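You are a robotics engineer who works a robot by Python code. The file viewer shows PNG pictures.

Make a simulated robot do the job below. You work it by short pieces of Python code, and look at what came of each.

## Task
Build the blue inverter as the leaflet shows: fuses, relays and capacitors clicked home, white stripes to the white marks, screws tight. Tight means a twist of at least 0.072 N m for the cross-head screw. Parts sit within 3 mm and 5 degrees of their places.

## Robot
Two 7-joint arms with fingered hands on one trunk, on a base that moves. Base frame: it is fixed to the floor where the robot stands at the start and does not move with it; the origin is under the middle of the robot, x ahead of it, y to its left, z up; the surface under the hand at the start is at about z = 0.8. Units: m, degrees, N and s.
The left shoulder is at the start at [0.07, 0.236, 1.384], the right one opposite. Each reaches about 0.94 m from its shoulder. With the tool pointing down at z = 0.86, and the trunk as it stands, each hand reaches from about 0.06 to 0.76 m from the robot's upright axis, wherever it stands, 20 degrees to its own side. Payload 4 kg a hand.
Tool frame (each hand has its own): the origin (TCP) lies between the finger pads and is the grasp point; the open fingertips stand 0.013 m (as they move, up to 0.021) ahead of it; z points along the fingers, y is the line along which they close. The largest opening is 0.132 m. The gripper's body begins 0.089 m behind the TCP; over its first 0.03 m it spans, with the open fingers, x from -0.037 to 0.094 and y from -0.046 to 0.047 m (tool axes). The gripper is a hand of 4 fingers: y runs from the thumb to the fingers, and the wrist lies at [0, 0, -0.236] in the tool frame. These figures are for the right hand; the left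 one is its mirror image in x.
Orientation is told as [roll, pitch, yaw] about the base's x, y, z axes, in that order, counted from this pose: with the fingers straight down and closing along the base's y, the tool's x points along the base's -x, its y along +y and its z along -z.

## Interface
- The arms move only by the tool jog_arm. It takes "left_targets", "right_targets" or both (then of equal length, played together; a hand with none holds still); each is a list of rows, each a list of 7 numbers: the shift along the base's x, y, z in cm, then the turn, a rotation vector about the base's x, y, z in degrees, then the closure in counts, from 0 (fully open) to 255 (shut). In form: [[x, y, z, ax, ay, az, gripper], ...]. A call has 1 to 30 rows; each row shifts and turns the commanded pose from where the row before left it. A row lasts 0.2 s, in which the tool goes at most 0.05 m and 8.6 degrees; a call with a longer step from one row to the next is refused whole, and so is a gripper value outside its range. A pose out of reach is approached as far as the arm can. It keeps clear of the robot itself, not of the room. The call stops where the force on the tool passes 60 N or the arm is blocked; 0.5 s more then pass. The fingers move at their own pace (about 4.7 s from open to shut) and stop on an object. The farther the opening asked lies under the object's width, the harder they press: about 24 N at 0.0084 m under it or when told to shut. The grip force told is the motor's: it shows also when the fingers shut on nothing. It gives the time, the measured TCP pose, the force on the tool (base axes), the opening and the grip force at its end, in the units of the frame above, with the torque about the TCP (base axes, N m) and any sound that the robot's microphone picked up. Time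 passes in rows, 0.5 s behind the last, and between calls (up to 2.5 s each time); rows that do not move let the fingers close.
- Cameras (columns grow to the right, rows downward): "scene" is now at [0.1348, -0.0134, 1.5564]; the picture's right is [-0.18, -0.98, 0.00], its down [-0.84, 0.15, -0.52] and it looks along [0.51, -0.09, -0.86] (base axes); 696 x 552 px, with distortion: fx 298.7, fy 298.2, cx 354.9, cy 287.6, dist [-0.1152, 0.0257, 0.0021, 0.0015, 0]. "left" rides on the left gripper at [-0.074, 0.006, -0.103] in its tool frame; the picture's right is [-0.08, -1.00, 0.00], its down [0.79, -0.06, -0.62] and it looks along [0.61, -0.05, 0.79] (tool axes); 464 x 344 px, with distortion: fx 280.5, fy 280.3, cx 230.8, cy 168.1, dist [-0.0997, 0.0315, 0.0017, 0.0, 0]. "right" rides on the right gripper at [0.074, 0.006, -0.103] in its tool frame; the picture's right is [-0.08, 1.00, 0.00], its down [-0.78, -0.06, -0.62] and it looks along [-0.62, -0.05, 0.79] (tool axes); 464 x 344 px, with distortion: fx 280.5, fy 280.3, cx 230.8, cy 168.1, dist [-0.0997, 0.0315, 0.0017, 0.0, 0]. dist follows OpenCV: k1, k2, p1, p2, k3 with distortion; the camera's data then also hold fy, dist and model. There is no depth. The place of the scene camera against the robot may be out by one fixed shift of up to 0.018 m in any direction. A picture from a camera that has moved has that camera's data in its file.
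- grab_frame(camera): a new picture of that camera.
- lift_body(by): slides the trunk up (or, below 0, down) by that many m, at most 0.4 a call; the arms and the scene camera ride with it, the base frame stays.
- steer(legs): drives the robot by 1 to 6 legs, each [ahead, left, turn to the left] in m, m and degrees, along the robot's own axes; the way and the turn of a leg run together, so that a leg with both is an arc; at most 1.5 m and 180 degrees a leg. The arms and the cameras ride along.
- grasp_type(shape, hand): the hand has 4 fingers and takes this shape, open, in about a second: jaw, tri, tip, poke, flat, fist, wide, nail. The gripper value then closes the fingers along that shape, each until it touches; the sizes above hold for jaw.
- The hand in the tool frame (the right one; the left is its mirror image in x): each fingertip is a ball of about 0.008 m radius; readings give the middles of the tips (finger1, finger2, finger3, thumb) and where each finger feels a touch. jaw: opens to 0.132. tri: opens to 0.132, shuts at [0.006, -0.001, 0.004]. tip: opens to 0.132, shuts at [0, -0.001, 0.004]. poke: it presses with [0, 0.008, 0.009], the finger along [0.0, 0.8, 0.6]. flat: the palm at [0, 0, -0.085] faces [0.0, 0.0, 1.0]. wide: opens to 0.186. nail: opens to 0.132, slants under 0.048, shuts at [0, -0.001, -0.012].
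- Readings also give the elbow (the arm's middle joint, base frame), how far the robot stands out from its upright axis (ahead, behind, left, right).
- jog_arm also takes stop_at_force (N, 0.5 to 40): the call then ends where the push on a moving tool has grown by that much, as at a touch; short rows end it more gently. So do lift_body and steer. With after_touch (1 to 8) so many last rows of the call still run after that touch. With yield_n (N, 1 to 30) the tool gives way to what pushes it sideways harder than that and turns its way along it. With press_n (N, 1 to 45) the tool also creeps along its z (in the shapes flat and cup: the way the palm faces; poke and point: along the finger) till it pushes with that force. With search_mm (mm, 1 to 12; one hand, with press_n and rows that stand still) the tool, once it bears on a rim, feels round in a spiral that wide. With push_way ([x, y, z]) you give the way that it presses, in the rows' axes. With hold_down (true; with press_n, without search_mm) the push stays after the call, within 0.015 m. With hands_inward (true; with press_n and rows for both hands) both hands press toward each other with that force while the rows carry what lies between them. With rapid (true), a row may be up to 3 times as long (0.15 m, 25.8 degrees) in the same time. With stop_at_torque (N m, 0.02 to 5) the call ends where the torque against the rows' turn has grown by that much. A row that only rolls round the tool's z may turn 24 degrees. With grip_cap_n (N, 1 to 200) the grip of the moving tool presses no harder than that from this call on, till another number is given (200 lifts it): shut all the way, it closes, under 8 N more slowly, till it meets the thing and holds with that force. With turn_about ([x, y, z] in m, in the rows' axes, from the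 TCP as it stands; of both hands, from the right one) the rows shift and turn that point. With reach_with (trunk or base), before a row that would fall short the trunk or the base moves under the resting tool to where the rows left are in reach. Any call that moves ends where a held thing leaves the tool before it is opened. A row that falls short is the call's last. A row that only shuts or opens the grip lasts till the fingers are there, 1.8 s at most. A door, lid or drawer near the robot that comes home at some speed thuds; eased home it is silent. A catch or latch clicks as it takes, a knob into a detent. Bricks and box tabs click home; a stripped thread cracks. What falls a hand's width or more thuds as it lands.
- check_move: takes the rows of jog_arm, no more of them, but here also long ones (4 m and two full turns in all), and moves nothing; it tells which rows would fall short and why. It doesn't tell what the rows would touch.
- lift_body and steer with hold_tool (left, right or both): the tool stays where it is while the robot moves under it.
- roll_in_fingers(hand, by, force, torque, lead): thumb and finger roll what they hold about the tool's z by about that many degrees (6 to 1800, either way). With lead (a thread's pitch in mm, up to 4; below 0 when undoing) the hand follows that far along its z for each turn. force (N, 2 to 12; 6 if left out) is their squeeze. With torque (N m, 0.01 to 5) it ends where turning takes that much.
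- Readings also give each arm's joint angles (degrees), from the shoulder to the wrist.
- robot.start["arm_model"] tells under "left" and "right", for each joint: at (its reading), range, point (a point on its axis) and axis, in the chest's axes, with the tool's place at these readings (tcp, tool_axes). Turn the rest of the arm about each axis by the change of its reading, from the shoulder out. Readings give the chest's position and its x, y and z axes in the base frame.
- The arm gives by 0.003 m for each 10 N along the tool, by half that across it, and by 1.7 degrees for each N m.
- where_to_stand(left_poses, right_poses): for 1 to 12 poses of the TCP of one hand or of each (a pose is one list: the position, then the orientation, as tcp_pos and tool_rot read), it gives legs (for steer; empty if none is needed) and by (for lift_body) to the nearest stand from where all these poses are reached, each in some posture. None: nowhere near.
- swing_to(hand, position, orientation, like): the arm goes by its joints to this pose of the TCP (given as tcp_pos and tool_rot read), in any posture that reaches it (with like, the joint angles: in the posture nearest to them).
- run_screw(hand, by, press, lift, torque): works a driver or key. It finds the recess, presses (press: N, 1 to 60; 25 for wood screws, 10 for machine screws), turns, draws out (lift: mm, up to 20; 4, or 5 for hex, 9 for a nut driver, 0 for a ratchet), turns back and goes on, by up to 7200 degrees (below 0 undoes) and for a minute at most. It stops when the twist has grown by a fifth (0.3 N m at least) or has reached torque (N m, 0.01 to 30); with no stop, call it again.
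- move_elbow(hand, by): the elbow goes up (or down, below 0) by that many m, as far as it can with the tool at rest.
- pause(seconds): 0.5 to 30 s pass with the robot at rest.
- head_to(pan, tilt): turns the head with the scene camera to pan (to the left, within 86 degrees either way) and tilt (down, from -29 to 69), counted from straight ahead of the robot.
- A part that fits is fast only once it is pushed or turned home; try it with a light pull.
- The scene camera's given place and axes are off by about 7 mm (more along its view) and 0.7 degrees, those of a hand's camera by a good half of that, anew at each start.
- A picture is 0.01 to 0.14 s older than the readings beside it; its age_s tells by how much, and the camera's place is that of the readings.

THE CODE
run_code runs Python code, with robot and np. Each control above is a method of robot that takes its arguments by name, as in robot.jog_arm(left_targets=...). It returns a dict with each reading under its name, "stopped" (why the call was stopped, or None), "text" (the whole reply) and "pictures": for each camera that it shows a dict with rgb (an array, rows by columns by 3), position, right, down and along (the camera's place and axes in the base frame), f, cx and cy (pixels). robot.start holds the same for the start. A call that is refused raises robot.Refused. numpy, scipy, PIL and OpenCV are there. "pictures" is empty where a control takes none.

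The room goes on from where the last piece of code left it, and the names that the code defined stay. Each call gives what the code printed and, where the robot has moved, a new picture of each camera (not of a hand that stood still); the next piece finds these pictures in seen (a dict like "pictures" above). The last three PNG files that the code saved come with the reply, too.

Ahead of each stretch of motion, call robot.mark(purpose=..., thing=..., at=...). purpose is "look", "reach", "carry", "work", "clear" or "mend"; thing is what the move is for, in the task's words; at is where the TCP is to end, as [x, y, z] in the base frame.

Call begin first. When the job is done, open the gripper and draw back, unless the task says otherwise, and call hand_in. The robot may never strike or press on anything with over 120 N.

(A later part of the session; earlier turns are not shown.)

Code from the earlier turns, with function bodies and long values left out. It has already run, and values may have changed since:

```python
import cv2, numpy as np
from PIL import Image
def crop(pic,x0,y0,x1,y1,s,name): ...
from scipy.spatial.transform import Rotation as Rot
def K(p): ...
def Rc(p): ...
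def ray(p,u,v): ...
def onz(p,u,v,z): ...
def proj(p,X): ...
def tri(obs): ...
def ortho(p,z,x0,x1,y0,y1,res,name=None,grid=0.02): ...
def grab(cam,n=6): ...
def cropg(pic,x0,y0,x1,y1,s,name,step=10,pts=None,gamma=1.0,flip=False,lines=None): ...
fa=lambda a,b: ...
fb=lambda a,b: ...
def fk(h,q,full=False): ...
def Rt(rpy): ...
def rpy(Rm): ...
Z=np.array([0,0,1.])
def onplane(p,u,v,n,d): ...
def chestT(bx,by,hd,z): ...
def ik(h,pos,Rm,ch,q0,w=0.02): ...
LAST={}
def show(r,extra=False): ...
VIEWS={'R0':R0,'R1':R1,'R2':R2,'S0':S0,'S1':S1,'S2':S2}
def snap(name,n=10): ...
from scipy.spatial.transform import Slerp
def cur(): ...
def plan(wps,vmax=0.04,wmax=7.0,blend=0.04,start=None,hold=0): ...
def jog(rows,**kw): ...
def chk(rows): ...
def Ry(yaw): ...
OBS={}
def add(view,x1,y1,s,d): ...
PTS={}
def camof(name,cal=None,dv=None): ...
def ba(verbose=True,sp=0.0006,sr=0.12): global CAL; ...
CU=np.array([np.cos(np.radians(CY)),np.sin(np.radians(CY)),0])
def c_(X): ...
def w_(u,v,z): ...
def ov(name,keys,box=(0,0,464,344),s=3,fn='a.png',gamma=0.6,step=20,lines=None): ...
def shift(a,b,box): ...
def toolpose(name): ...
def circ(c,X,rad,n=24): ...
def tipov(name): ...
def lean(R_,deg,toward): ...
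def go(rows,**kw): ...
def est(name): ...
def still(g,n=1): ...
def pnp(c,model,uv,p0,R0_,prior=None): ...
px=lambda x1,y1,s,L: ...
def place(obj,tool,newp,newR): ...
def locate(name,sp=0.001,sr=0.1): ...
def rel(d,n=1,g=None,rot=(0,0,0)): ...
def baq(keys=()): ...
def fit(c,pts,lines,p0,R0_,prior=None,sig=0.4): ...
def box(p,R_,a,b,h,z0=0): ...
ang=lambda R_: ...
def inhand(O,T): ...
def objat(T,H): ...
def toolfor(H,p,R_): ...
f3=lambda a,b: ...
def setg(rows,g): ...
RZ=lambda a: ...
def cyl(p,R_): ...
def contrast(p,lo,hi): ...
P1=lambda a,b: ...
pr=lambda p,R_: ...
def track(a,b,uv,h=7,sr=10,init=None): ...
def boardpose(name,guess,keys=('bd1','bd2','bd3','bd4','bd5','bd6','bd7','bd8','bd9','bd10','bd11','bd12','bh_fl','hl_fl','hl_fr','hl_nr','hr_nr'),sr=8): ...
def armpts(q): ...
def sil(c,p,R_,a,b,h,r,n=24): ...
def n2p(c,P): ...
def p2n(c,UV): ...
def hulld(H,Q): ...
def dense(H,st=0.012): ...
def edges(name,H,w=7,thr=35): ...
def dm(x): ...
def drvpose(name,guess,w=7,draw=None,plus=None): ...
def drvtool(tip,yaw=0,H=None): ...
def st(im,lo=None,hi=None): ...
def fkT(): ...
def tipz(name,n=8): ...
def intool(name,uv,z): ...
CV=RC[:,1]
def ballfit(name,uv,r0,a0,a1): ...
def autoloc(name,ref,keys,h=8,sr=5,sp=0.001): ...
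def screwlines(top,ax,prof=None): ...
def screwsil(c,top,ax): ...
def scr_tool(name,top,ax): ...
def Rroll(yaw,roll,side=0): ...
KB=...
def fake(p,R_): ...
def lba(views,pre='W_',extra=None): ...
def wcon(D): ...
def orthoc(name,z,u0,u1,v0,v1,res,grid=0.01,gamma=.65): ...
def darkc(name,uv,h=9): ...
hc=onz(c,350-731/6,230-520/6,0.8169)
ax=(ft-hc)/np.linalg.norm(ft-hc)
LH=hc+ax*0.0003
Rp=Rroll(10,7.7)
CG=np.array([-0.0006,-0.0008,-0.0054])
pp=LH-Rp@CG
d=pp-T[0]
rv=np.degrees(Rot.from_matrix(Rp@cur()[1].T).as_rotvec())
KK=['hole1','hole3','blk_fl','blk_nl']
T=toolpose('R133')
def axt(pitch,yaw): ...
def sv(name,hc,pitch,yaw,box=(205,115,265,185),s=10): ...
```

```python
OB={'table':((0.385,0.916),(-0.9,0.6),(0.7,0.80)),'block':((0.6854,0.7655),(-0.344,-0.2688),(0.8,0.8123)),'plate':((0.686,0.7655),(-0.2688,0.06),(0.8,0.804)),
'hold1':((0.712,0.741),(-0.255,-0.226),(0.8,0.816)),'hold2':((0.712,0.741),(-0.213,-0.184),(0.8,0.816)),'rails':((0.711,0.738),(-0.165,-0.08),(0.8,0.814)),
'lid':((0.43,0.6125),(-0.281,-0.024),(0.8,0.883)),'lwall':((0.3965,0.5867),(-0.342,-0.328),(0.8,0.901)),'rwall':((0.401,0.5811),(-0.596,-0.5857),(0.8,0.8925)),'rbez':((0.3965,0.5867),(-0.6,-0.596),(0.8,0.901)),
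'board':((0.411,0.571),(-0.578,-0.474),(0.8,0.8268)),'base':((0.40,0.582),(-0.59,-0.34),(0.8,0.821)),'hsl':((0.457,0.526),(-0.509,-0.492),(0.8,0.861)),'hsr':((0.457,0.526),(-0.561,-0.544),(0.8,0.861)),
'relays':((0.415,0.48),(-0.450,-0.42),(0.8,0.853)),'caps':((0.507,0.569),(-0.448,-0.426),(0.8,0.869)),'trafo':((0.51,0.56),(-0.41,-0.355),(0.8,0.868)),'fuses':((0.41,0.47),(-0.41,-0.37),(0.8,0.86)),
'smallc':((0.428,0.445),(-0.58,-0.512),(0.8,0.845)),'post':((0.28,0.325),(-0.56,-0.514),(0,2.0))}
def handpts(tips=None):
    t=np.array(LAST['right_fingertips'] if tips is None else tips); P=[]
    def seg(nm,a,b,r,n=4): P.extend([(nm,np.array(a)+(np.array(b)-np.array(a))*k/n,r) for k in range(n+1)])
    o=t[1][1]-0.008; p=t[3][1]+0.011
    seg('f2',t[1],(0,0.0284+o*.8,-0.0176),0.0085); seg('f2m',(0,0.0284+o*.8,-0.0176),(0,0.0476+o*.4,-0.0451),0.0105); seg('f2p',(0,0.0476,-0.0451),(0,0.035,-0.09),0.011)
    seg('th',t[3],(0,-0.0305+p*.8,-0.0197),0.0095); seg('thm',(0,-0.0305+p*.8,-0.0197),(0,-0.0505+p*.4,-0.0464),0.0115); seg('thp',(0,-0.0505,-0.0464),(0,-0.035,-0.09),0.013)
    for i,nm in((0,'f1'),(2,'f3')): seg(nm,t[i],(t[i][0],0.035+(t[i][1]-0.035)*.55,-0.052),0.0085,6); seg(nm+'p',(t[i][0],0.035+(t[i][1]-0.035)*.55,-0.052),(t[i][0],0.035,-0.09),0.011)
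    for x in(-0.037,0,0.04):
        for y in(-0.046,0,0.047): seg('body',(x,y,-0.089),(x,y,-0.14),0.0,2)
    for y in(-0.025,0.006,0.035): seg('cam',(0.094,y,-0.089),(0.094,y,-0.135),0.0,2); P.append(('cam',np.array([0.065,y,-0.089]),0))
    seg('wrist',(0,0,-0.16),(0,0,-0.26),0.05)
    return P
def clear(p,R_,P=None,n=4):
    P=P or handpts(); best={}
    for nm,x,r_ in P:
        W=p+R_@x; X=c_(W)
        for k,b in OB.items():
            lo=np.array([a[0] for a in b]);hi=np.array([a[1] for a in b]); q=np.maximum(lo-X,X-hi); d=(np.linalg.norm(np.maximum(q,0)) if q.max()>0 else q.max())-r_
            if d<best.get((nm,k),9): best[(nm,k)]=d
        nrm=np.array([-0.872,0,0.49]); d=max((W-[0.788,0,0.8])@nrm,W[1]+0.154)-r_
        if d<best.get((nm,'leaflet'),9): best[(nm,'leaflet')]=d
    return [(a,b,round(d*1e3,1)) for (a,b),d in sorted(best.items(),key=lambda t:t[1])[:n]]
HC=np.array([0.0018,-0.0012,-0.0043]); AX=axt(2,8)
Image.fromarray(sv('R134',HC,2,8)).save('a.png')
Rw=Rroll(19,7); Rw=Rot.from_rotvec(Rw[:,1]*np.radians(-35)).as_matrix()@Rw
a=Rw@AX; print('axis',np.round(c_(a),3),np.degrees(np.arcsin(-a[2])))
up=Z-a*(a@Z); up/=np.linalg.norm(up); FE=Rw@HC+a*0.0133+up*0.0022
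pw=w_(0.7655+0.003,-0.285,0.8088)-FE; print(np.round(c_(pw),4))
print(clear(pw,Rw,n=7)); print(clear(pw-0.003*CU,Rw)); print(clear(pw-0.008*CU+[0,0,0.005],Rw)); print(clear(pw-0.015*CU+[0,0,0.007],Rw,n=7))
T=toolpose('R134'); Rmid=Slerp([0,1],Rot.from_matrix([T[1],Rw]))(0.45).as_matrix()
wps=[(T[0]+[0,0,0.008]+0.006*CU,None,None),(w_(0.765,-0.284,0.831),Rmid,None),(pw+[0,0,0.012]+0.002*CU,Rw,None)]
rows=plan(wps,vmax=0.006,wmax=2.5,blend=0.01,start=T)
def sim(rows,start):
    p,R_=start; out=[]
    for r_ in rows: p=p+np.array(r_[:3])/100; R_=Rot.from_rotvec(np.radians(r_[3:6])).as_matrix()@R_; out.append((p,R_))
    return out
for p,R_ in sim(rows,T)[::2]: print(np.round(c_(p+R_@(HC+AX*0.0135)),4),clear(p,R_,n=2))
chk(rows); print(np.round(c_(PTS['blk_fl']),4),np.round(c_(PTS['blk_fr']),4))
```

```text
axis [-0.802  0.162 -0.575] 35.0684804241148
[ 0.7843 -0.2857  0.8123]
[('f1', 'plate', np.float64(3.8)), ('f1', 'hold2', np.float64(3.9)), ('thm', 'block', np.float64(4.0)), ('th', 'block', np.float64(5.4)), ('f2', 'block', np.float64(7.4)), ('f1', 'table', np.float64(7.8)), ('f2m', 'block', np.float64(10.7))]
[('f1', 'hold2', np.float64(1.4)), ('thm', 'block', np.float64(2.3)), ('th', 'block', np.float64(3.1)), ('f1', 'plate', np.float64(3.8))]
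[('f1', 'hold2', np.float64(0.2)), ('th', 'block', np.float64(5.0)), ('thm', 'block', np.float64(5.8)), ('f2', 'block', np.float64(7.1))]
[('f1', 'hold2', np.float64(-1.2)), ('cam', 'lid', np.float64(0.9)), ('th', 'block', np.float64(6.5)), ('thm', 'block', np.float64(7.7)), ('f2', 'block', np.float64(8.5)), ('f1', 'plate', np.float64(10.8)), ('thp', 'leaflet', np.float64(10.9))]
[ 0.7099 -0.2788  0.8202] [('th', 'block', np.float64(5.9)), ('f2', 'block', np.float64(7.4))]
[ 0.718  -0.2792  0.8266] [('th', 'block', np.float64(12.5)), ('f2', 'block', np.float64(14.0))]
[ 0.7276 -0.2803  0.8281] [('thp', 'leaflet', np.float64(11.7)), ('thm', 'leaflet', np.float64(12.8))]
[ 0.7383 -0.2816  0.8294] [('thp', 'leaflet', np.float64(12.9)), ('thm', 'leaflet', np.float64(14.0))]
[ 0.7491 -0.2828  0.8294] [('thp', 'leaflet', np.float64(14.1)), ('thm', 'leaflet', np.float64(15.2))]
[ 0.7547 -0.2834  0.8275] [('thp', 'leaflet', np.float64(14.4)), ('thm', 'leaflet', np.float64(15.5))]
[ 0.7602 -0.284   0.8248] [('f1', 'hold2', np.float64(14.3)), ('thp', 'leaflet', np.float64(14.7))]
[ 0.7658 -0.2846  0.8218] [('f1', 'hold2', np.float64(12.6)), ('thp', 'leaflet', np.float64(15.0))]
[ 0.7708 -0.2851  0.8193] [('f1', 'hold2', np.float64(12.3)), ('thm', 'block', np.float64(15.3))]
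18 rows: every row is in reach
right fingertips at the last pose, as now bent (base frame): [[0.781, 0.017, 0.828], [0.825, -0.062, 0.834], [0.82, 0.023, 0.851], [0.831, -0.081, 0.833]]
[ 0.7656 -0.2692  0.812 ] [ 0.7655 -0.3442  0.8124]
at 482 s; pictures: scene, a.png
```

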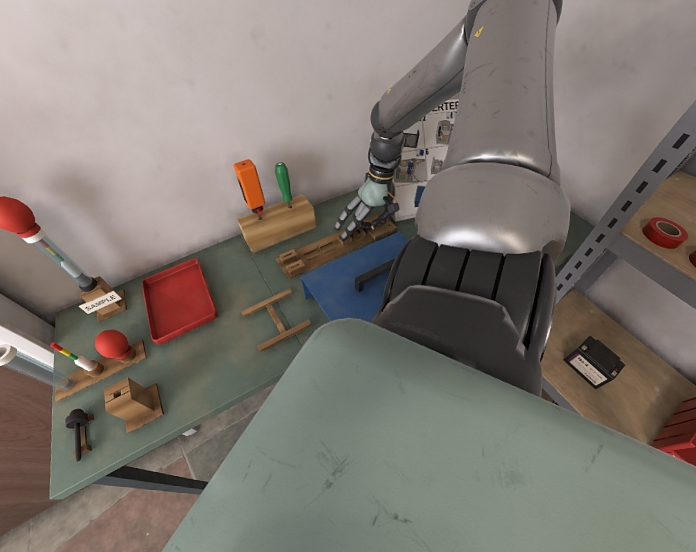

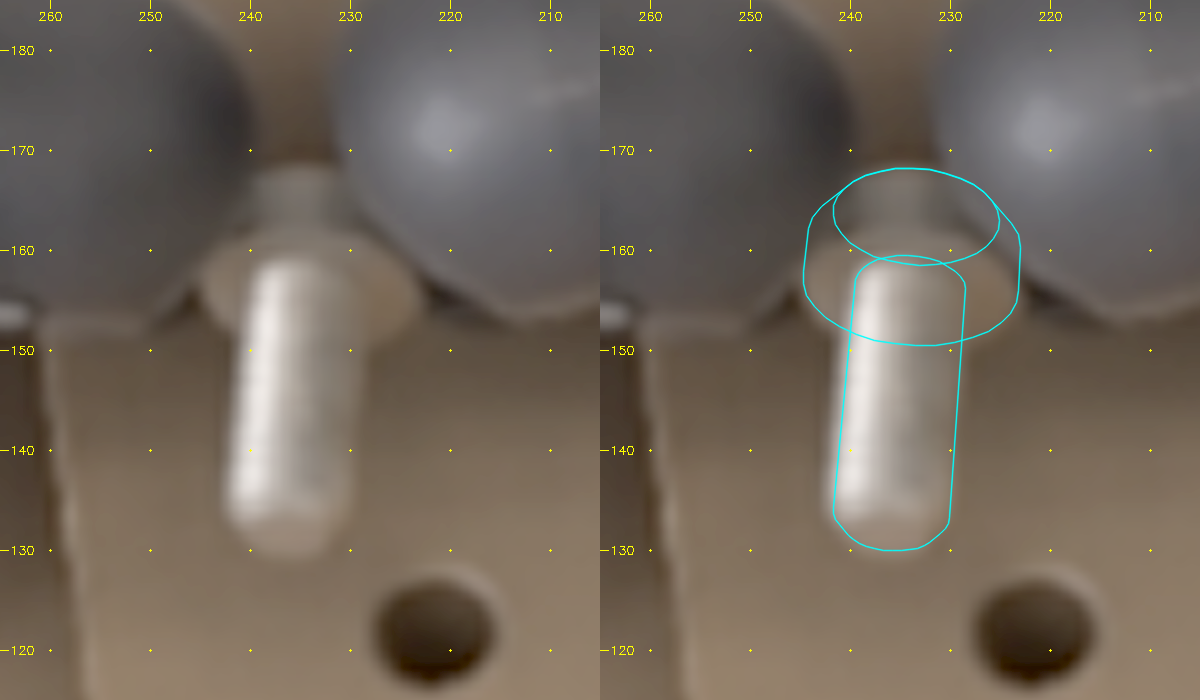

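```python
Rw=Rroll(17.5,7.5); Rw=Rot.from_rotvec(Rw[:,1]*np.radians(-35)).as_matrix()@Rw
a=Rw@AX; up=Z-a*(a@Z); up/=np.linalg.norm(up); FE=Rw@HC+a*0.0133+up*0.0022
pw=w_(0.7655+0.003,-0.288,0.8090)-FE; print(np.round(c_(pw),4))
print(clear(pw,Rw)); print(clear(pw-0.003*CU,Rw)); print(clear(pw-0.009*CU+[0,0,0.005],Rw,n=7))
wps=[(T[0]+[0,0,0.005]+0.006*CU,None,None),(w_(0.765,-0.286,0.826),Rmid,None),(pw+[0,0,0.010]+0.0015*CU,Rw,None)]
rows=plan(wps,vmax=0.006,wmax=2.5,blend=0.01,start=T)
print(min(clear(p,R_,n=1)[0][2] for p,R_ in sim(rows,T)),min((p+R_@(HC+AX*0.0135))[2] for p,R_ in sim(rows,T)))
r=go(rows,stop_at_force=3)
snap('R135'); ov('R135',KB+['ks_fr','ks_nr'],(60,40,380,230),4,fn='a.png'); Image.fromarray(sv('R135',HC,2,8)).save('b.png')
```

```text
[ 0.7842 -0.2891  0.8125]
[('thm', 'block', np.float64(3.4)), ('f1', 'plate', np.float64(4.8)), ('th', 'block', np.float64(5.1)), ('f1', 'hold2', np.float64(6.4))]
[('thm', 'block', np.float64(1.8)), ('th', 'block', np.float64(2.9)), ('f1', 'hold2', np.float64(3.8)), ('f1', 'plate', np.float64(4.8))]
[('f1', 'hold2', np.float64(2.0)), ('th', 'block', np.float64(4.8)), ('thm', 'block', np.float64(5.6)), ('f2', 'block', np.float64(7.1)), ('cam', 'lid', np.float64(7.4)), ('thp', 'leaflet', np.float64(9.1)), ('f1', 'plate', np.float64(9.8))]
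5.5 0.8170819688524037
t 485.8 stop None | tcp [0.8332, -0.0688, 0.8207] [8.9, -34.2, 12.4] F [-0.4, 0.0, 0.3] T [0.02, 0.0, -0.04] open 0.0029 gf 3.0
   q [6.0, 116.1, -62.9, 102.1, 1.6, 1.2, 38.8] elbow [0.502, -0.2024, 1.3017] v -0.323 chest [0.0588, 0.1448, 1.172]
   >> right_touch: [-, [0.0017, 0.0021, -0.0068], -, [0.0011, -0.0059, -0.0045]]
   >> right joints allow a turn about the tool's z of: [140.0, -240.0]
   >> stops so far: 1
at 486 s; pictures: scene, right, a.png, b.png
```

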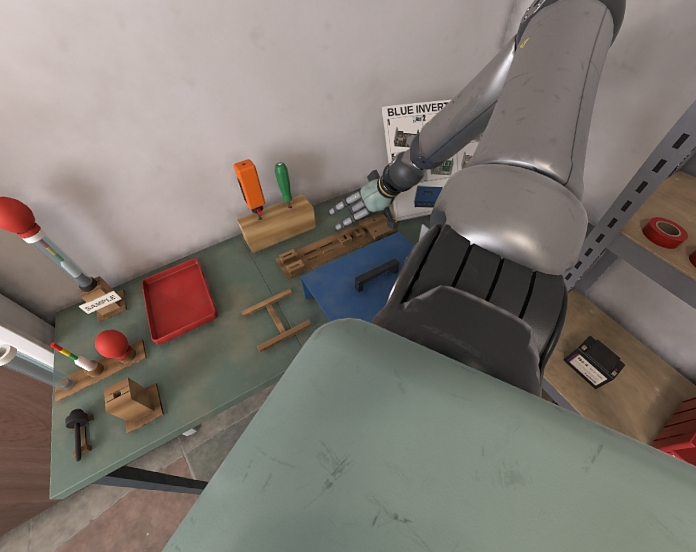

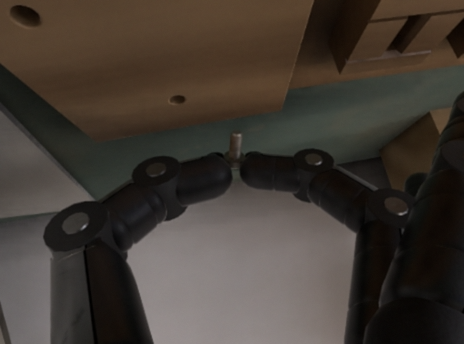

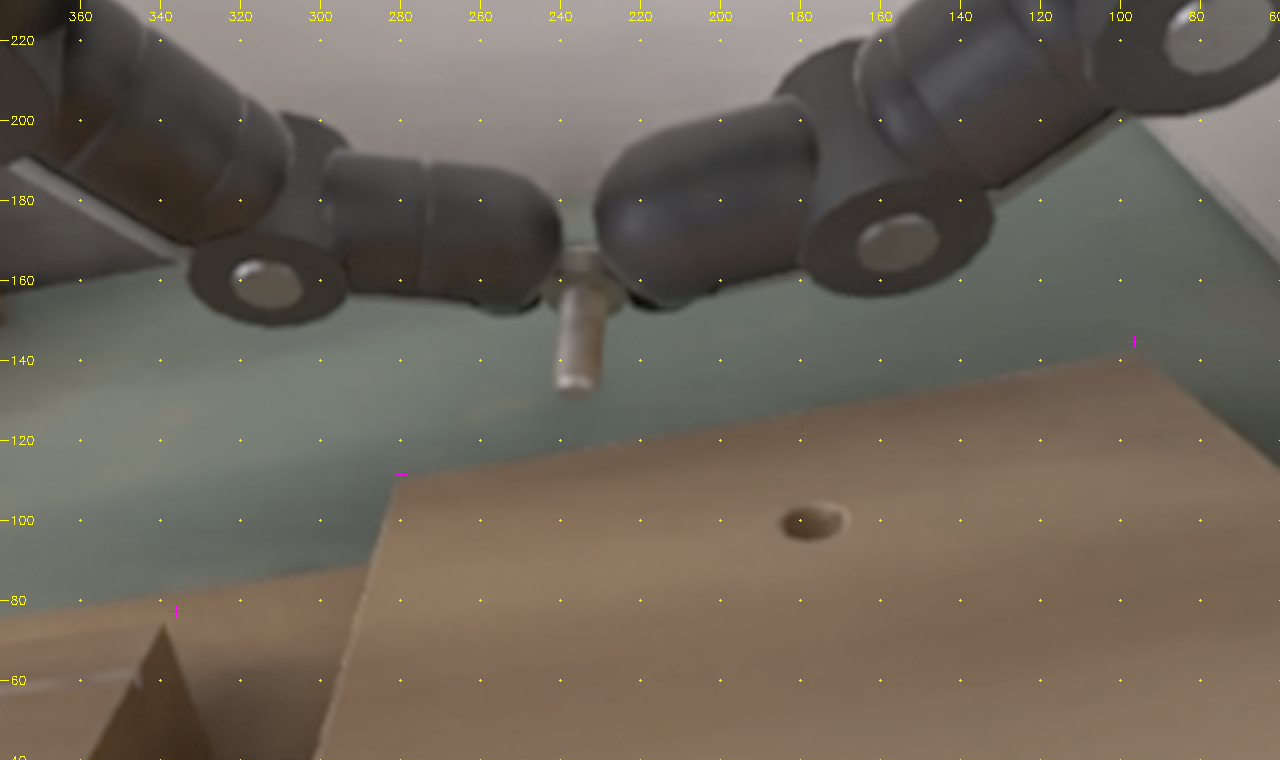

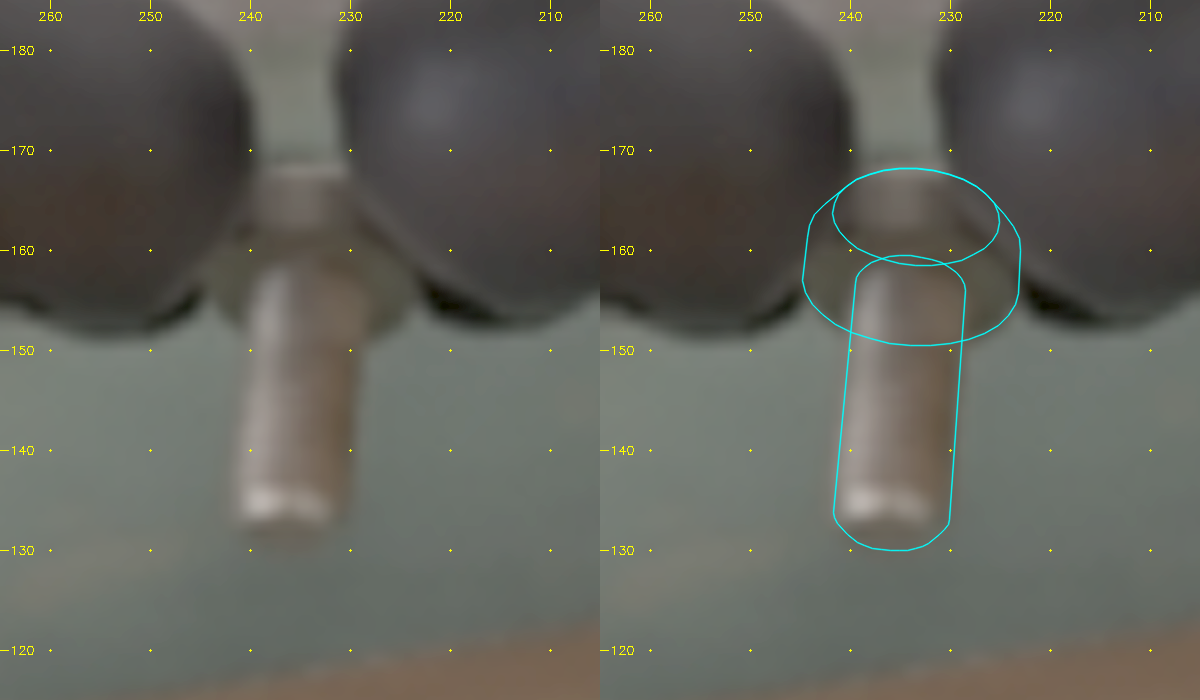

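```python
PTS['hole2']=np.r_[PTS['h2'][:2],0.8123]
add('R135',380,230,4,{'blk_fl':(395,481),'blk_fr':(1135,352),'hole2':(814,521),'ks_fr':(163,622)}); OBS[('R135','hole3')]=(24.5,15.5)
T=locate('R135'); print([(k,np.round(proj(camof('R135'),PTS[k])[0]-OBS[('R135',k)],1)) for k in ['blk_fl','blk_fr','hole2','ks_fr','hole3']])
def fe(T,HC,AX):
    a=T[1]@AX; up=Z-a*(a@Z); up/=np.linalg.norm(up); return T[0]+T[1]@HC+a*0.0133+up*0.0022
print(np.round(c_(fe(T,HC,AX)),4))
d=w_(0.7655+0.0022,c_(fe(T,HC,AX))[1],0.8090)-fe(T,HC,AX); print(c_(d))
r=jog(rel(d*[0.3,0.3,0.7],4)+rel(d*[0.7,0.7,0.3],3),stop_at_force=2.5)
snap('R136'); ov('R136',['blk_fl','blk_fr','hole2','ks_fr','hole3'],(0,20,380,200),4,fn='a.png'); Image.fromarray(sv('R136',HC,2,8)).save('b.png')
```

```text
R135 located [ 1.7  0.  -0. ] [-0.12 -0.03  0.03] rms 0.37 vs tcp reading [1.7 0.2 0.5]
[('blk_fl', array([ 0.2, -0.3])), ('blk_fr', array([-0.4,  0.8])), ('hole2', array([ 0.2, -0.6])), ('ks_fr', array([-0.2, -0.1])), ('hole3', array([0.1, 0.2]))]
[ 0.7705 -0.2881  0.8178]
[-0.0028  0.     -0.0088]
t 487.4 stop None | tcp [0.8325, -0.0697, 0.8132] [9.0, -34.4, 12.4] F [1.3, 1.0, 0.9] T [0.01, 0.05, 0.0] open 0.0032 gf 2.5
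   q [5.9, 115.3, -63.4, 102.0, 2.1, 0.5, 38.4] elbow [0.505, -0.2028, 1.2966] v -0.324 chest [0.0589, 0.145, 1.172]
   >> right_touch: [-, [0.0015, 0.0022, -0.0063], -, [0.0015, -0.0054, -0.006]]
   >> right joints allow a turn about the tool's z of: [140.0, -240.0]
   >> stops so far: 1
at 487 s; pictures: scene, right, a.png, b.png
```

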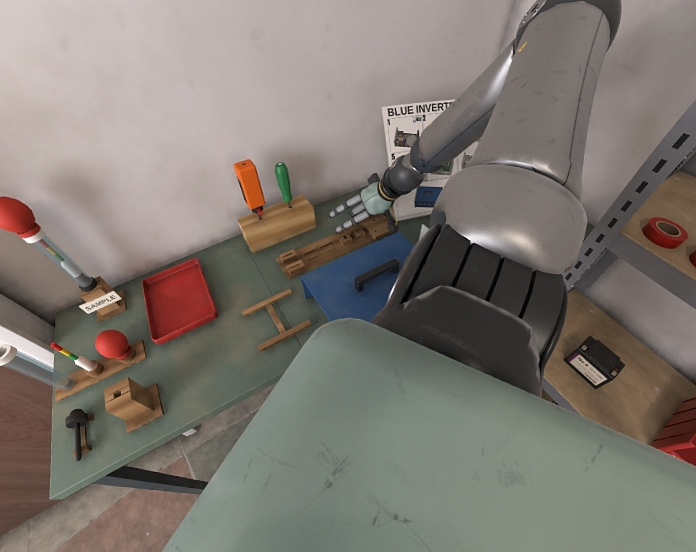

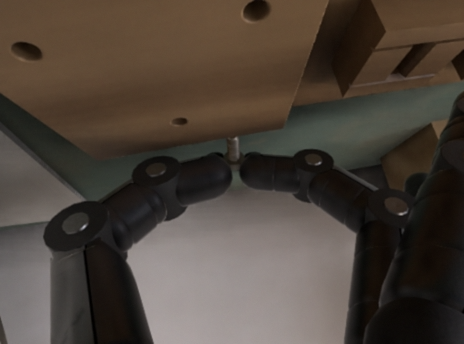

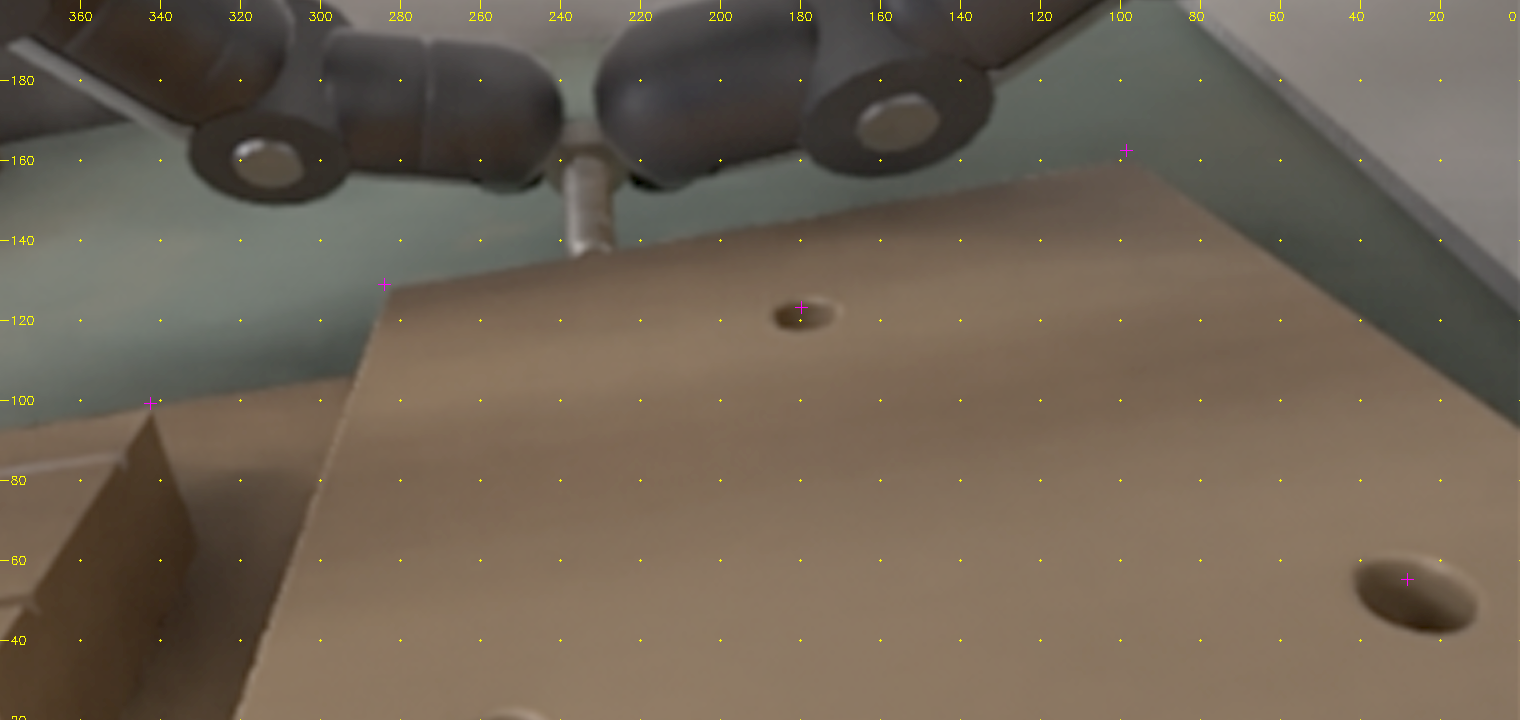

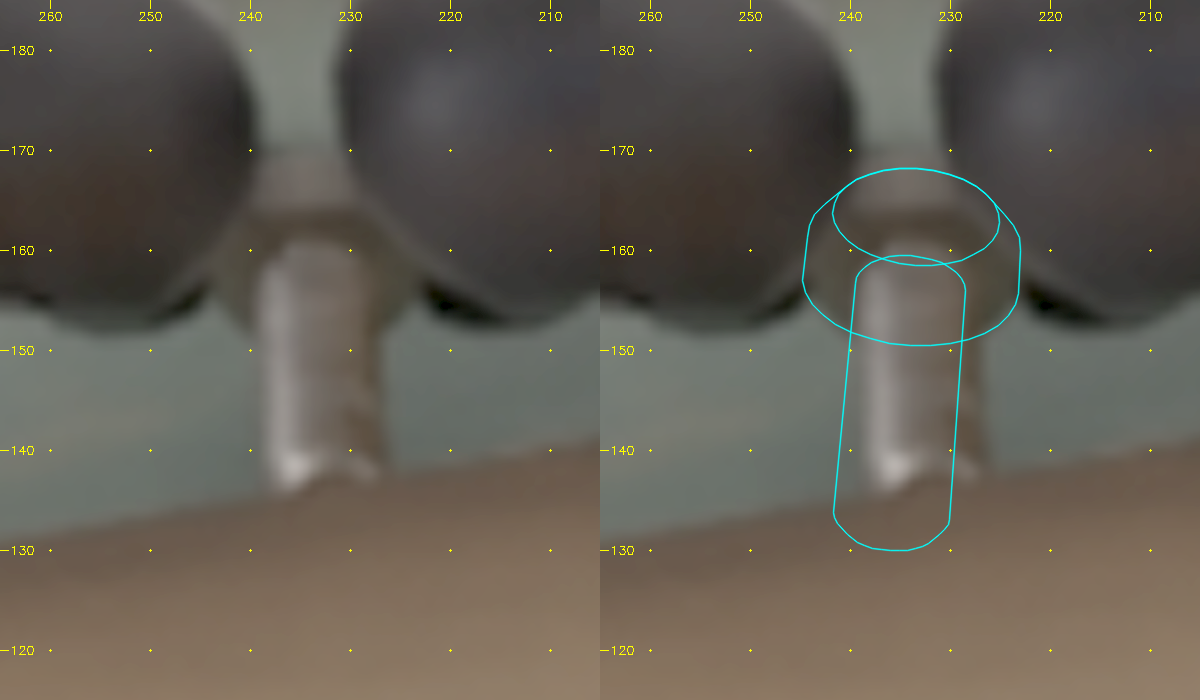

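```python
add('R136',380,200,4,{'blk_fl':(386,289),'blk_fr':(1128,157),'hole2':(806,314),'ks_fr':(152,409),'hole3':(1415,593)}); OBS[('R136','hole1')]=(255.5,10.5)
T=locate('R136'); print([(k,np.round(proj(camof('R136'),PTS[k])[0]-OBS[('R136',k)],1)) for k in ['blk_fl','blk_fr','hole2','ks_fr','hole3','hole1']])
print(np.round(c_(T[0]),4),np.round(c_(toolpose('R135')[0]),4),np.round(c_(fe(T,HC,AX)),4))
X=onplane(camof('R136'),232,138,CU,0.7655); print('contact',np.round(c_(X),4),np.round(T[1].T@(X-T[0]),4))
Image.fromarray(np.vstack([sv('R136',(0.0018,-0.0012,-0.0052),-8,2),sv('R136',(0.003,-0.0012,-0.0068),-8,2)])).save('a.png')
```

```text
R136 located [0.1 0.5 0.6] [-0.15 -0.   -0.08] rms 0.29 vs tcp reading [0.1 1.  1.1]
[('blk_fl', array([-0.2, -0.1])), ('blk_fr', array([-0.4,  0.2])), ('hole2', array([ 0. , -0.1])), ('ks_fr', array([-0.4, -0.2])), ('hole3', array([0. , 0.4])), ('hole1', array([ 0.6, -0.2]))]
[ 0.784  -0.2887  0.8143] [ 0.7862 -0.2892  0.8212] [ 0.7682 -0.2875  0.8109]
contact [ 0.7655 -0.29    0.8128] [ 0.016  -0.001  -0.0093]
at 487 s; pictures: a.png
```

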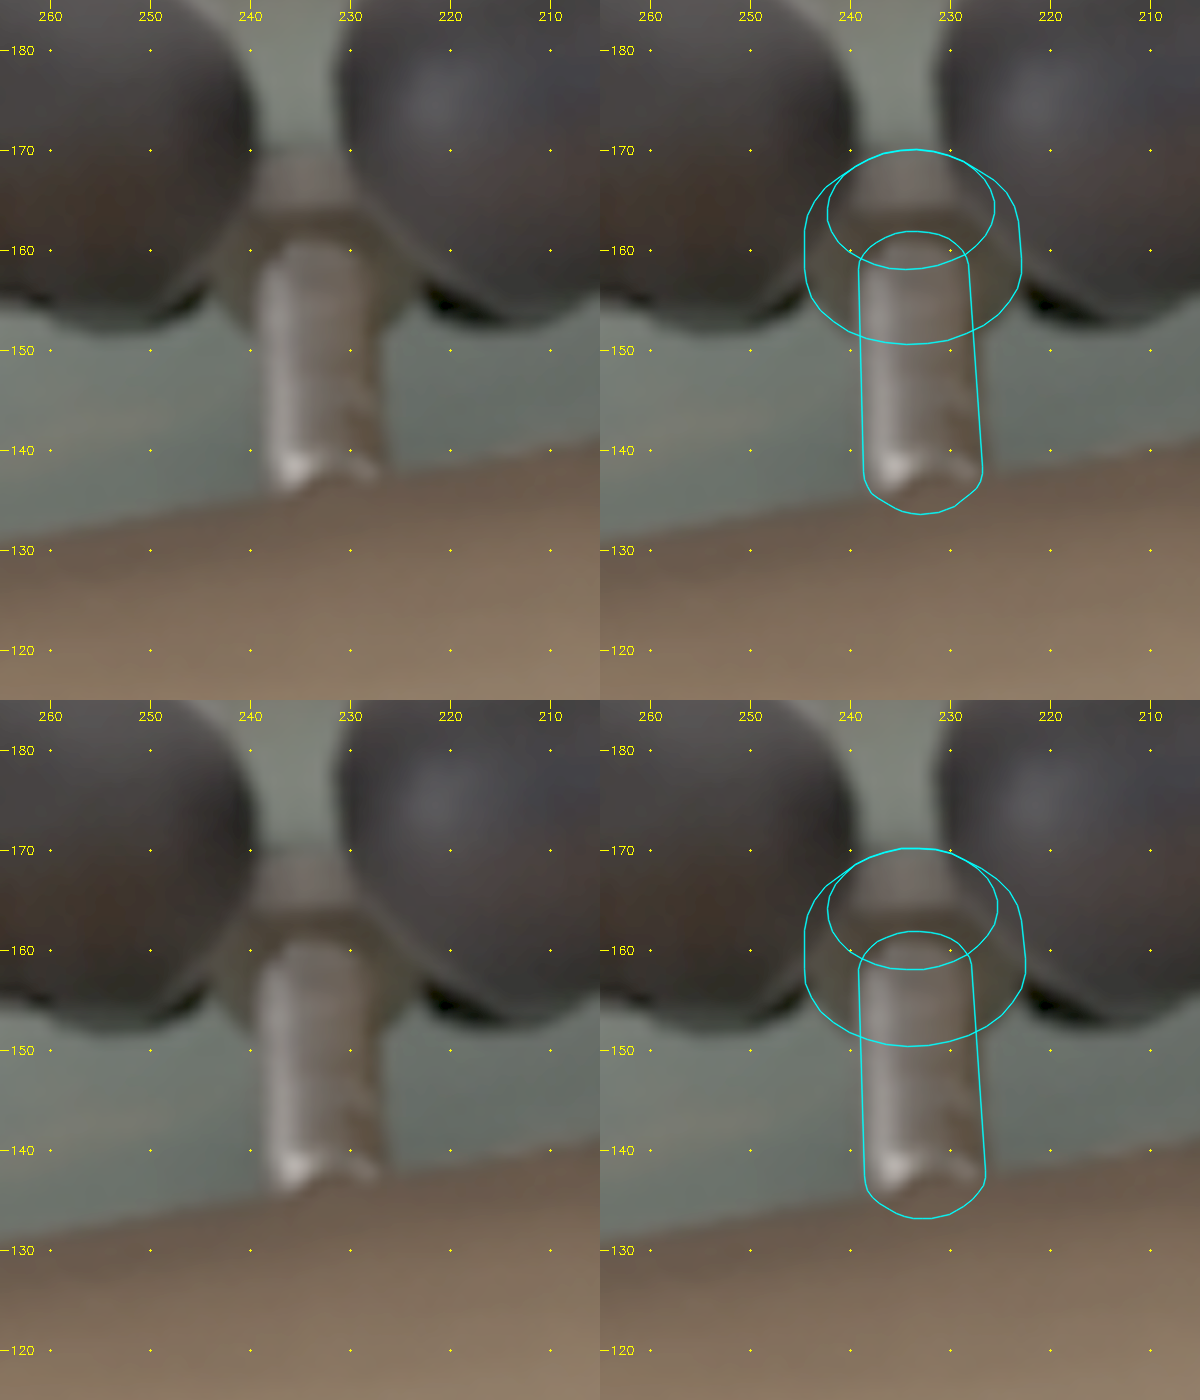

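```python
HC=np.array([0.0028,-0.0012,-0.0063]); AX=axt(-8,2); f0=fe(T,HC,AX); print(np.round(c_(f0),4))
R2_=Rot.from_rotvec(T[1][:,1]*np.radians(-3)).as_matrix()@T[1]
off=fe((np.zeros(3),R2_),HC,AX)
pa=w_(0.7680,c_(f0)[1],0.8090)-off; print(np.round(c_(pa),4))
for d in [0*CU,-0.0025*CU,-0.0045*CU+[0,0,0.003],-0.008*CU+[0,0,0.006]]: print(clear(pa+d,R2_,n=6))
```

```text
[ 0.7652 -0.2896  0.8138]
[ 0.7867 -0.2888  0.8105]
[('f1', 'plate', np.float64(1.2)), ('thm', 'block', np.float64(2.6)), ('th', 'block', np.float64(4.6)), ('f1', 'table', np.float64(5.2)), ('f1', 'hold2', np.float64(5.8)), ('f2', 'block', np.float64(8.0))]
[('thm', 'block', np.float64(0.9)), ('f1', 'plate', np.float64(1.2)), ('th', 'block', np.float64(2.8)), ('f1', 'hold2', np.float64(3.9)), ('f1', 'table', np.float64(5.2)), ('f2', 'block', np.float64(5.9))]
[('thm', 'block', np.float64(2.4)), ('th', 'block', np.float64(3.7)), ('f1', 'plate', np.float64(4.2)), ('f1', 'hold2', np.float64(4.5)), ('f2', 'block', np.float64(6.3)), ('f1', 'table', np.float64(8.2))]
[('f1', 'hold2', np.float64(3.6)), ('th', 'block', np.float64(4.3)), ('thm', 'block', np.float64(4.3)), ('f2', 'block', np.float64(6.8)), ('f1', 'plate', np.float64(7.2)), ('cam', 'lid', np.float64(8.4))]
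at 487 s; pictures: none, as the robot has not moved
```

```python
R2_=Rot.from_rotvec(T[1][:,1]*np.radians(-2)).as_matrix()@T[1]; off=fe((np.zeros(3),R2_),HC,AX); pa=w_(0.7678,c_(f0)[1],0.8090)-off
d=pa-T[0]; print(c_(d))
r=jog(rel(d*[1,1,0],3,rot=T[1][:,1]*-2))
if not r['stopped']: r=jog(rel(d*[0,0,1],4),stop_at_force=2)
K5=['blk_fl','blk_fr','hole2','ks_fr','hole3','hole1']
snap('R137'); T=autoloc('R137','R136',K5,h=12); print(np.round(c_(T[0]),4),np.round(c_(fe(T,HC,AX)),4))
ov('R137',K5,(0,0,380,200),4,fn='a.png'); Image.fromarray(sv('R137',HC,-8,2)).save('b.png')
```

```text
[ 0.0025 -0.0001 -0.0042]
t 489.0 stop None | tcp [0.8338, -0.0703, 0.813] [9.3, -36.5, 12.2] F [-0.4, 0.1, 0.2] T [-0.01, -0.01, -0.01] open 0.0033 gf 3.0
   q [6.4, 114.9, -65.2, 102.1, 5.0, -0.8, 37.6] elbow [0.5038, -0.2045, 1.2917] v -0.326 chest [0.0588, 0.1449, 1.172]
   >> right_touch: [-, [0.0024, 0.0029, -0.0055], -, [0.0018, -0.0066, -0.0062]]
   >> right joints allow a turn about the tool's z of: [140.0, -240.0]
   >> stops so far: 1
t 490.2 stop None | tcp [0.8347, -0.0692, 0.809] [9.4, -36.4, 12.0] F [0.0, 0.7, -0.1] T [0.0, -0.01, 0.02] open 0.0033 gf 3.7
   q [6.3, 114.3, -65.2, 101.8, 5.0, -1.0, 37.3] elbow [0.5043, -0.2092, 1.2899] v -0.330 chest [0.0589, 0.1449, 1.172]
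   >> right_touch: [-, [0.0021, 0.0033, -0.0058], -, [0.0007, -0.0065, -0.0057]]
   >> right joints allow a turn about the tool's z of: [140.0, -240.0]
   >> stops so far: 1
skip blk_fl 0.88
skip blk_fr 0.82
skip ks_fr 0.46
R137 located [ 0.2 -0.9 -0. ] [-0.09 -0.    0.03] rms 0.24 vs tcp reading [-0.  -0.2  1. ]
[ 0.7858 -0.2899  0.81  ] [ 0.7671 -0.2909  0.8089]
at 490 s; pictures: scene, right, a.png, b.png
```

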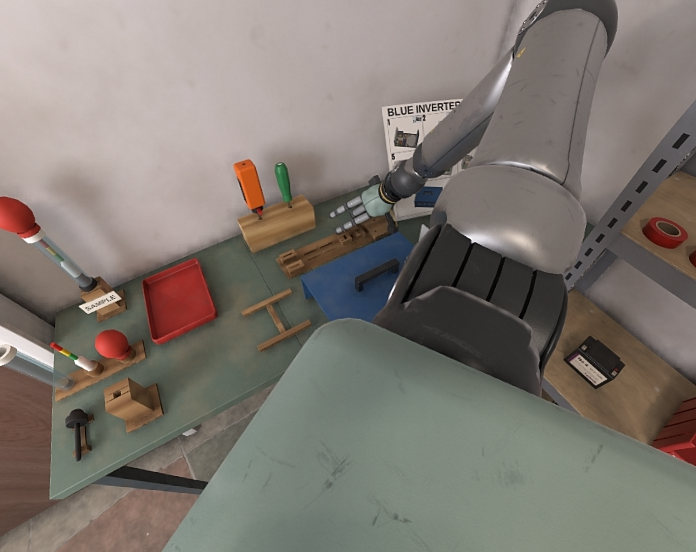

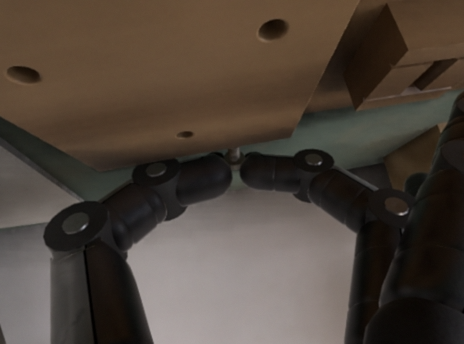

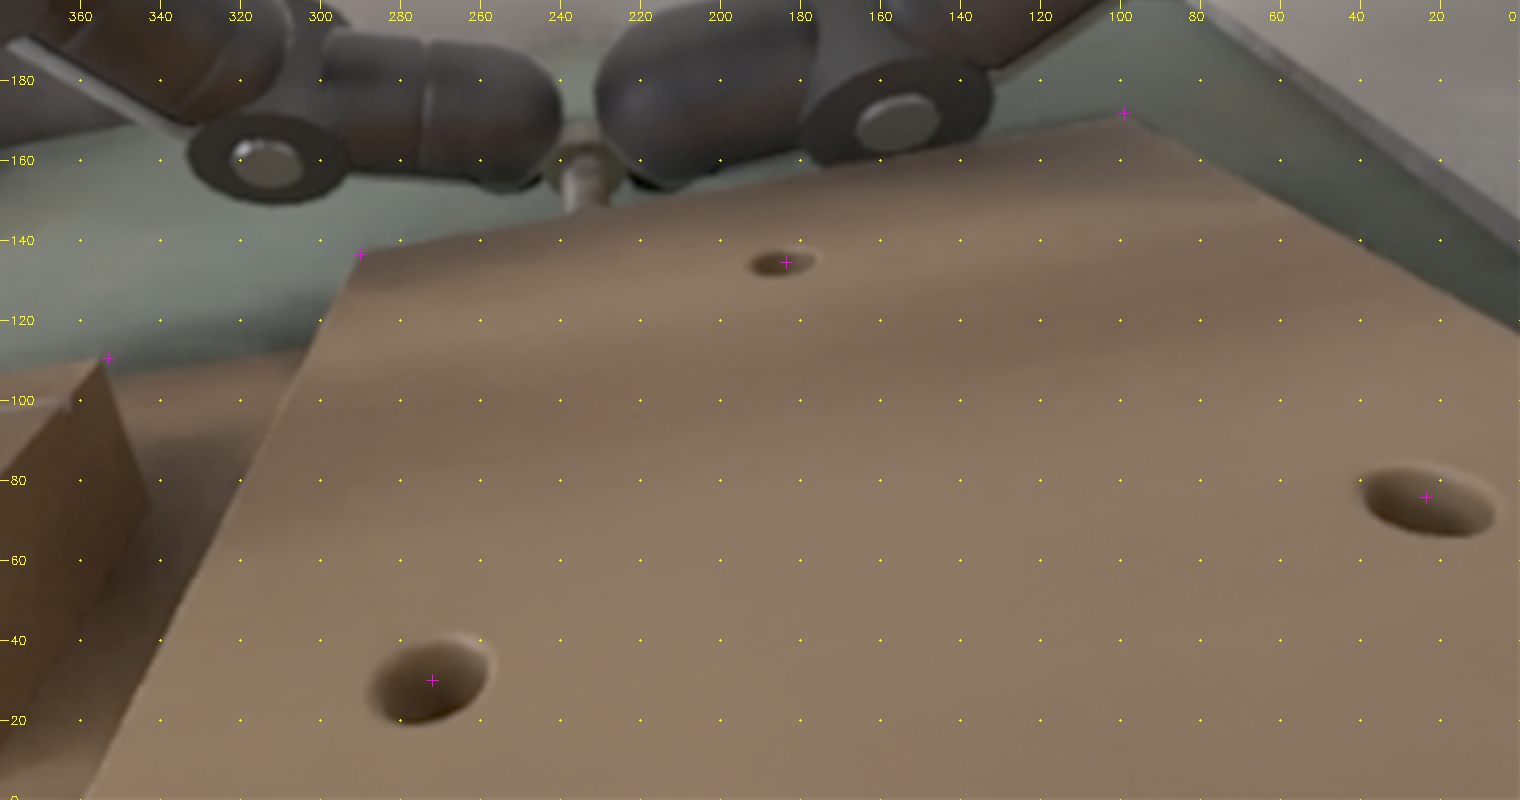

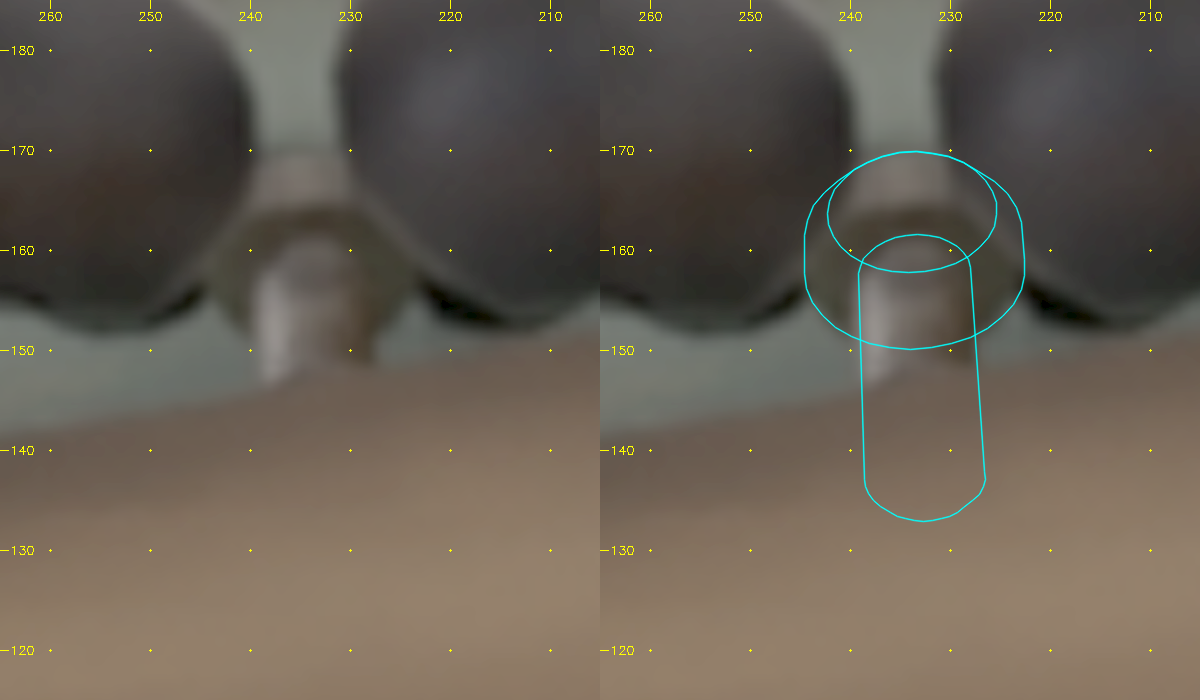

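```python
r=jog(rel(-0.0022*CU,3)+rel(-0.0022*CU+[0,0,0.003],6))
snap('R138'); T=autoloc('R138','R137',['hole2','hole3','hole1'],h=14); print(np.round(c_(T[0]),4),np.round(c_(fe(T,HC,AX)),4))
Image.fromarray(sv('R138',HC,-8,2)).save('b.png')
```

```text
t 492.2 stop None | tcp [0.8301, -0.0712, 0.8126] [9.3, -36.4, 12.1] F [0.7, -0.4, 0.0] T [0.03, 0.0, -0.01] open 0.0033 gf 2.9
   q [6.6, 115.1, -65.9, 102.7, 5.6, -1.2, 37.4] elbow [0.5013, -0.2077, 1.2932] v -0.328 chest [0.0589, 0.1449, 1.172]
   >> right_touch: [-, [0.0013, 0.0035, -0.0054], -, [0.0019, -0.0055, -0.0051]]
   >> right joints allow a turn about the tool's z of: [140.0, -240.0]
   >> stops so far: 1
R138 located [-0.   0.2  0.6] [-0.07 -0.03  0.03] rms 0.29 vs tcp reading [0.7 0.3 0.1]
[ 0.7817 -0.2903  0.8127] [ 0.763  -0.2913  0.8116]
at 492 s; pictures: scene, right, b.png
```

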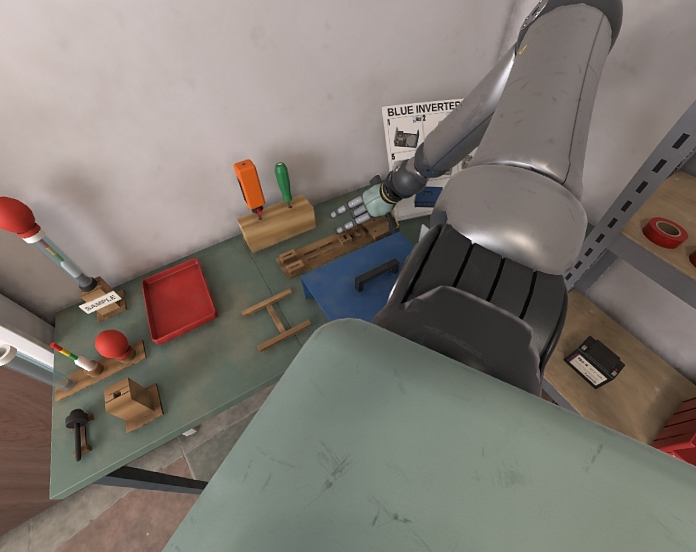

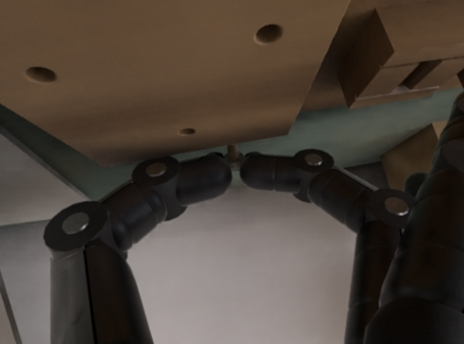

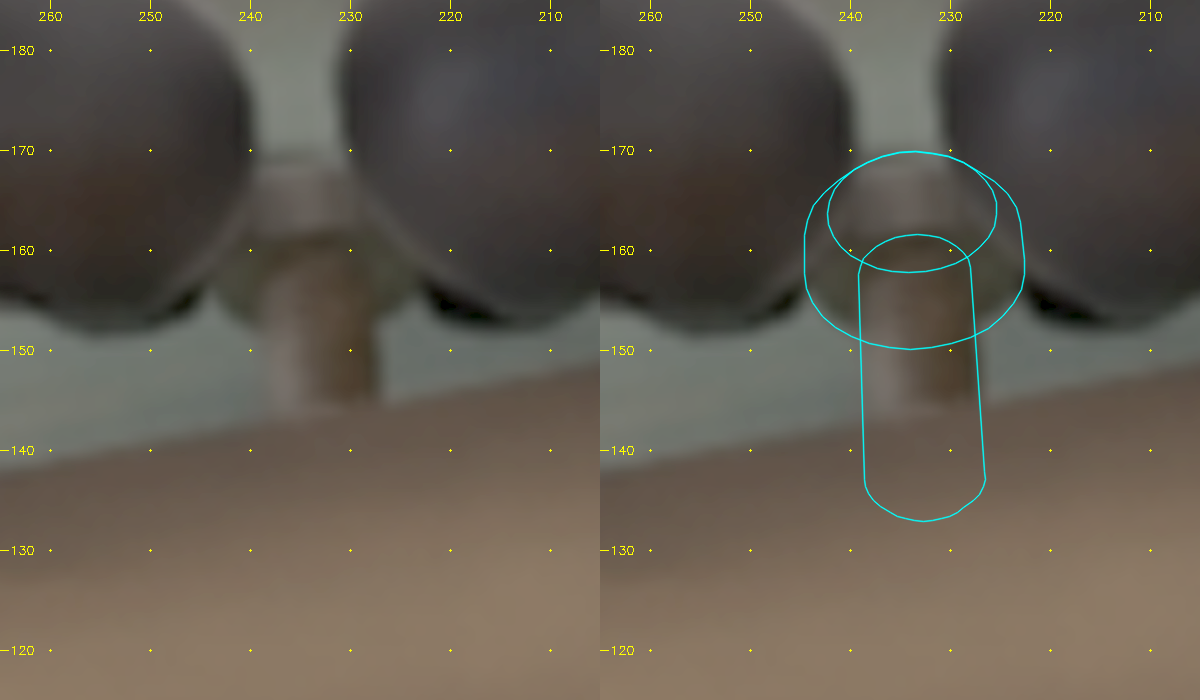

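```python
r=jog(rel(-0.0033*CU+[0,0,0.0024],7))
snap('R139'); T=autoloc('R139','R138',['hole2','hole3','hole1'],h=14); print(np.round(c_(T[0]),4),np.round(c_(fe(T,(0.002,-0.0012,-0.0058),axt(28,2))),4)); print(clear(*T,n=6))
Image.fromarray(sv('R139',(0.002,-0.0012,-0.0058),28,2)).save('b.png')
```

```text
t 494.1 stop None | tcp [0.8269, -0.0716, 0.8147] [9.4, -36.4, 12.0] F [0.0, -0.2, 0.5] T [0.0, -0.03, 0.0] open 0.0032 gf 3.0
   q [6.7, 115.7, -66.4, 103.5, 6.0, -1.4, 37.5] elbow [0.5005, -0.2042, 1.2947] v -0.325 chest [0.0589, 0.1449, 1.172]
   >> right_touch: [-, [0.0008, 0.0033, -0.0059], -, [0.0023, -0.0065, -0.0035]]
   >> right joints allow a turn about the tool's z of: [140.0, -240.0]
   >> stops so far: 1
R139 located [-0.3  0.8 -1. ] [-0.05 -0.04  0.07] rms 0.26 vs tcp reading [ 0.4  0.9 -0.2]
[ 0.7783 -0.2892  0.8145] [ 0.7657 -0.2886  0.8068]
[('f1', 'hold2', np.float64(2.1)), ('thm', 'block', np.float64(2.4)), ('th', 'block', np.float64(2.6)), ('f2', 'block', np.float64(5.4)), ('f1', 'plate', np.float64(6.0)), ('cam', 'lid', np.float64(8.7))]
at 494 s; pictures: scene, right, b.png
```

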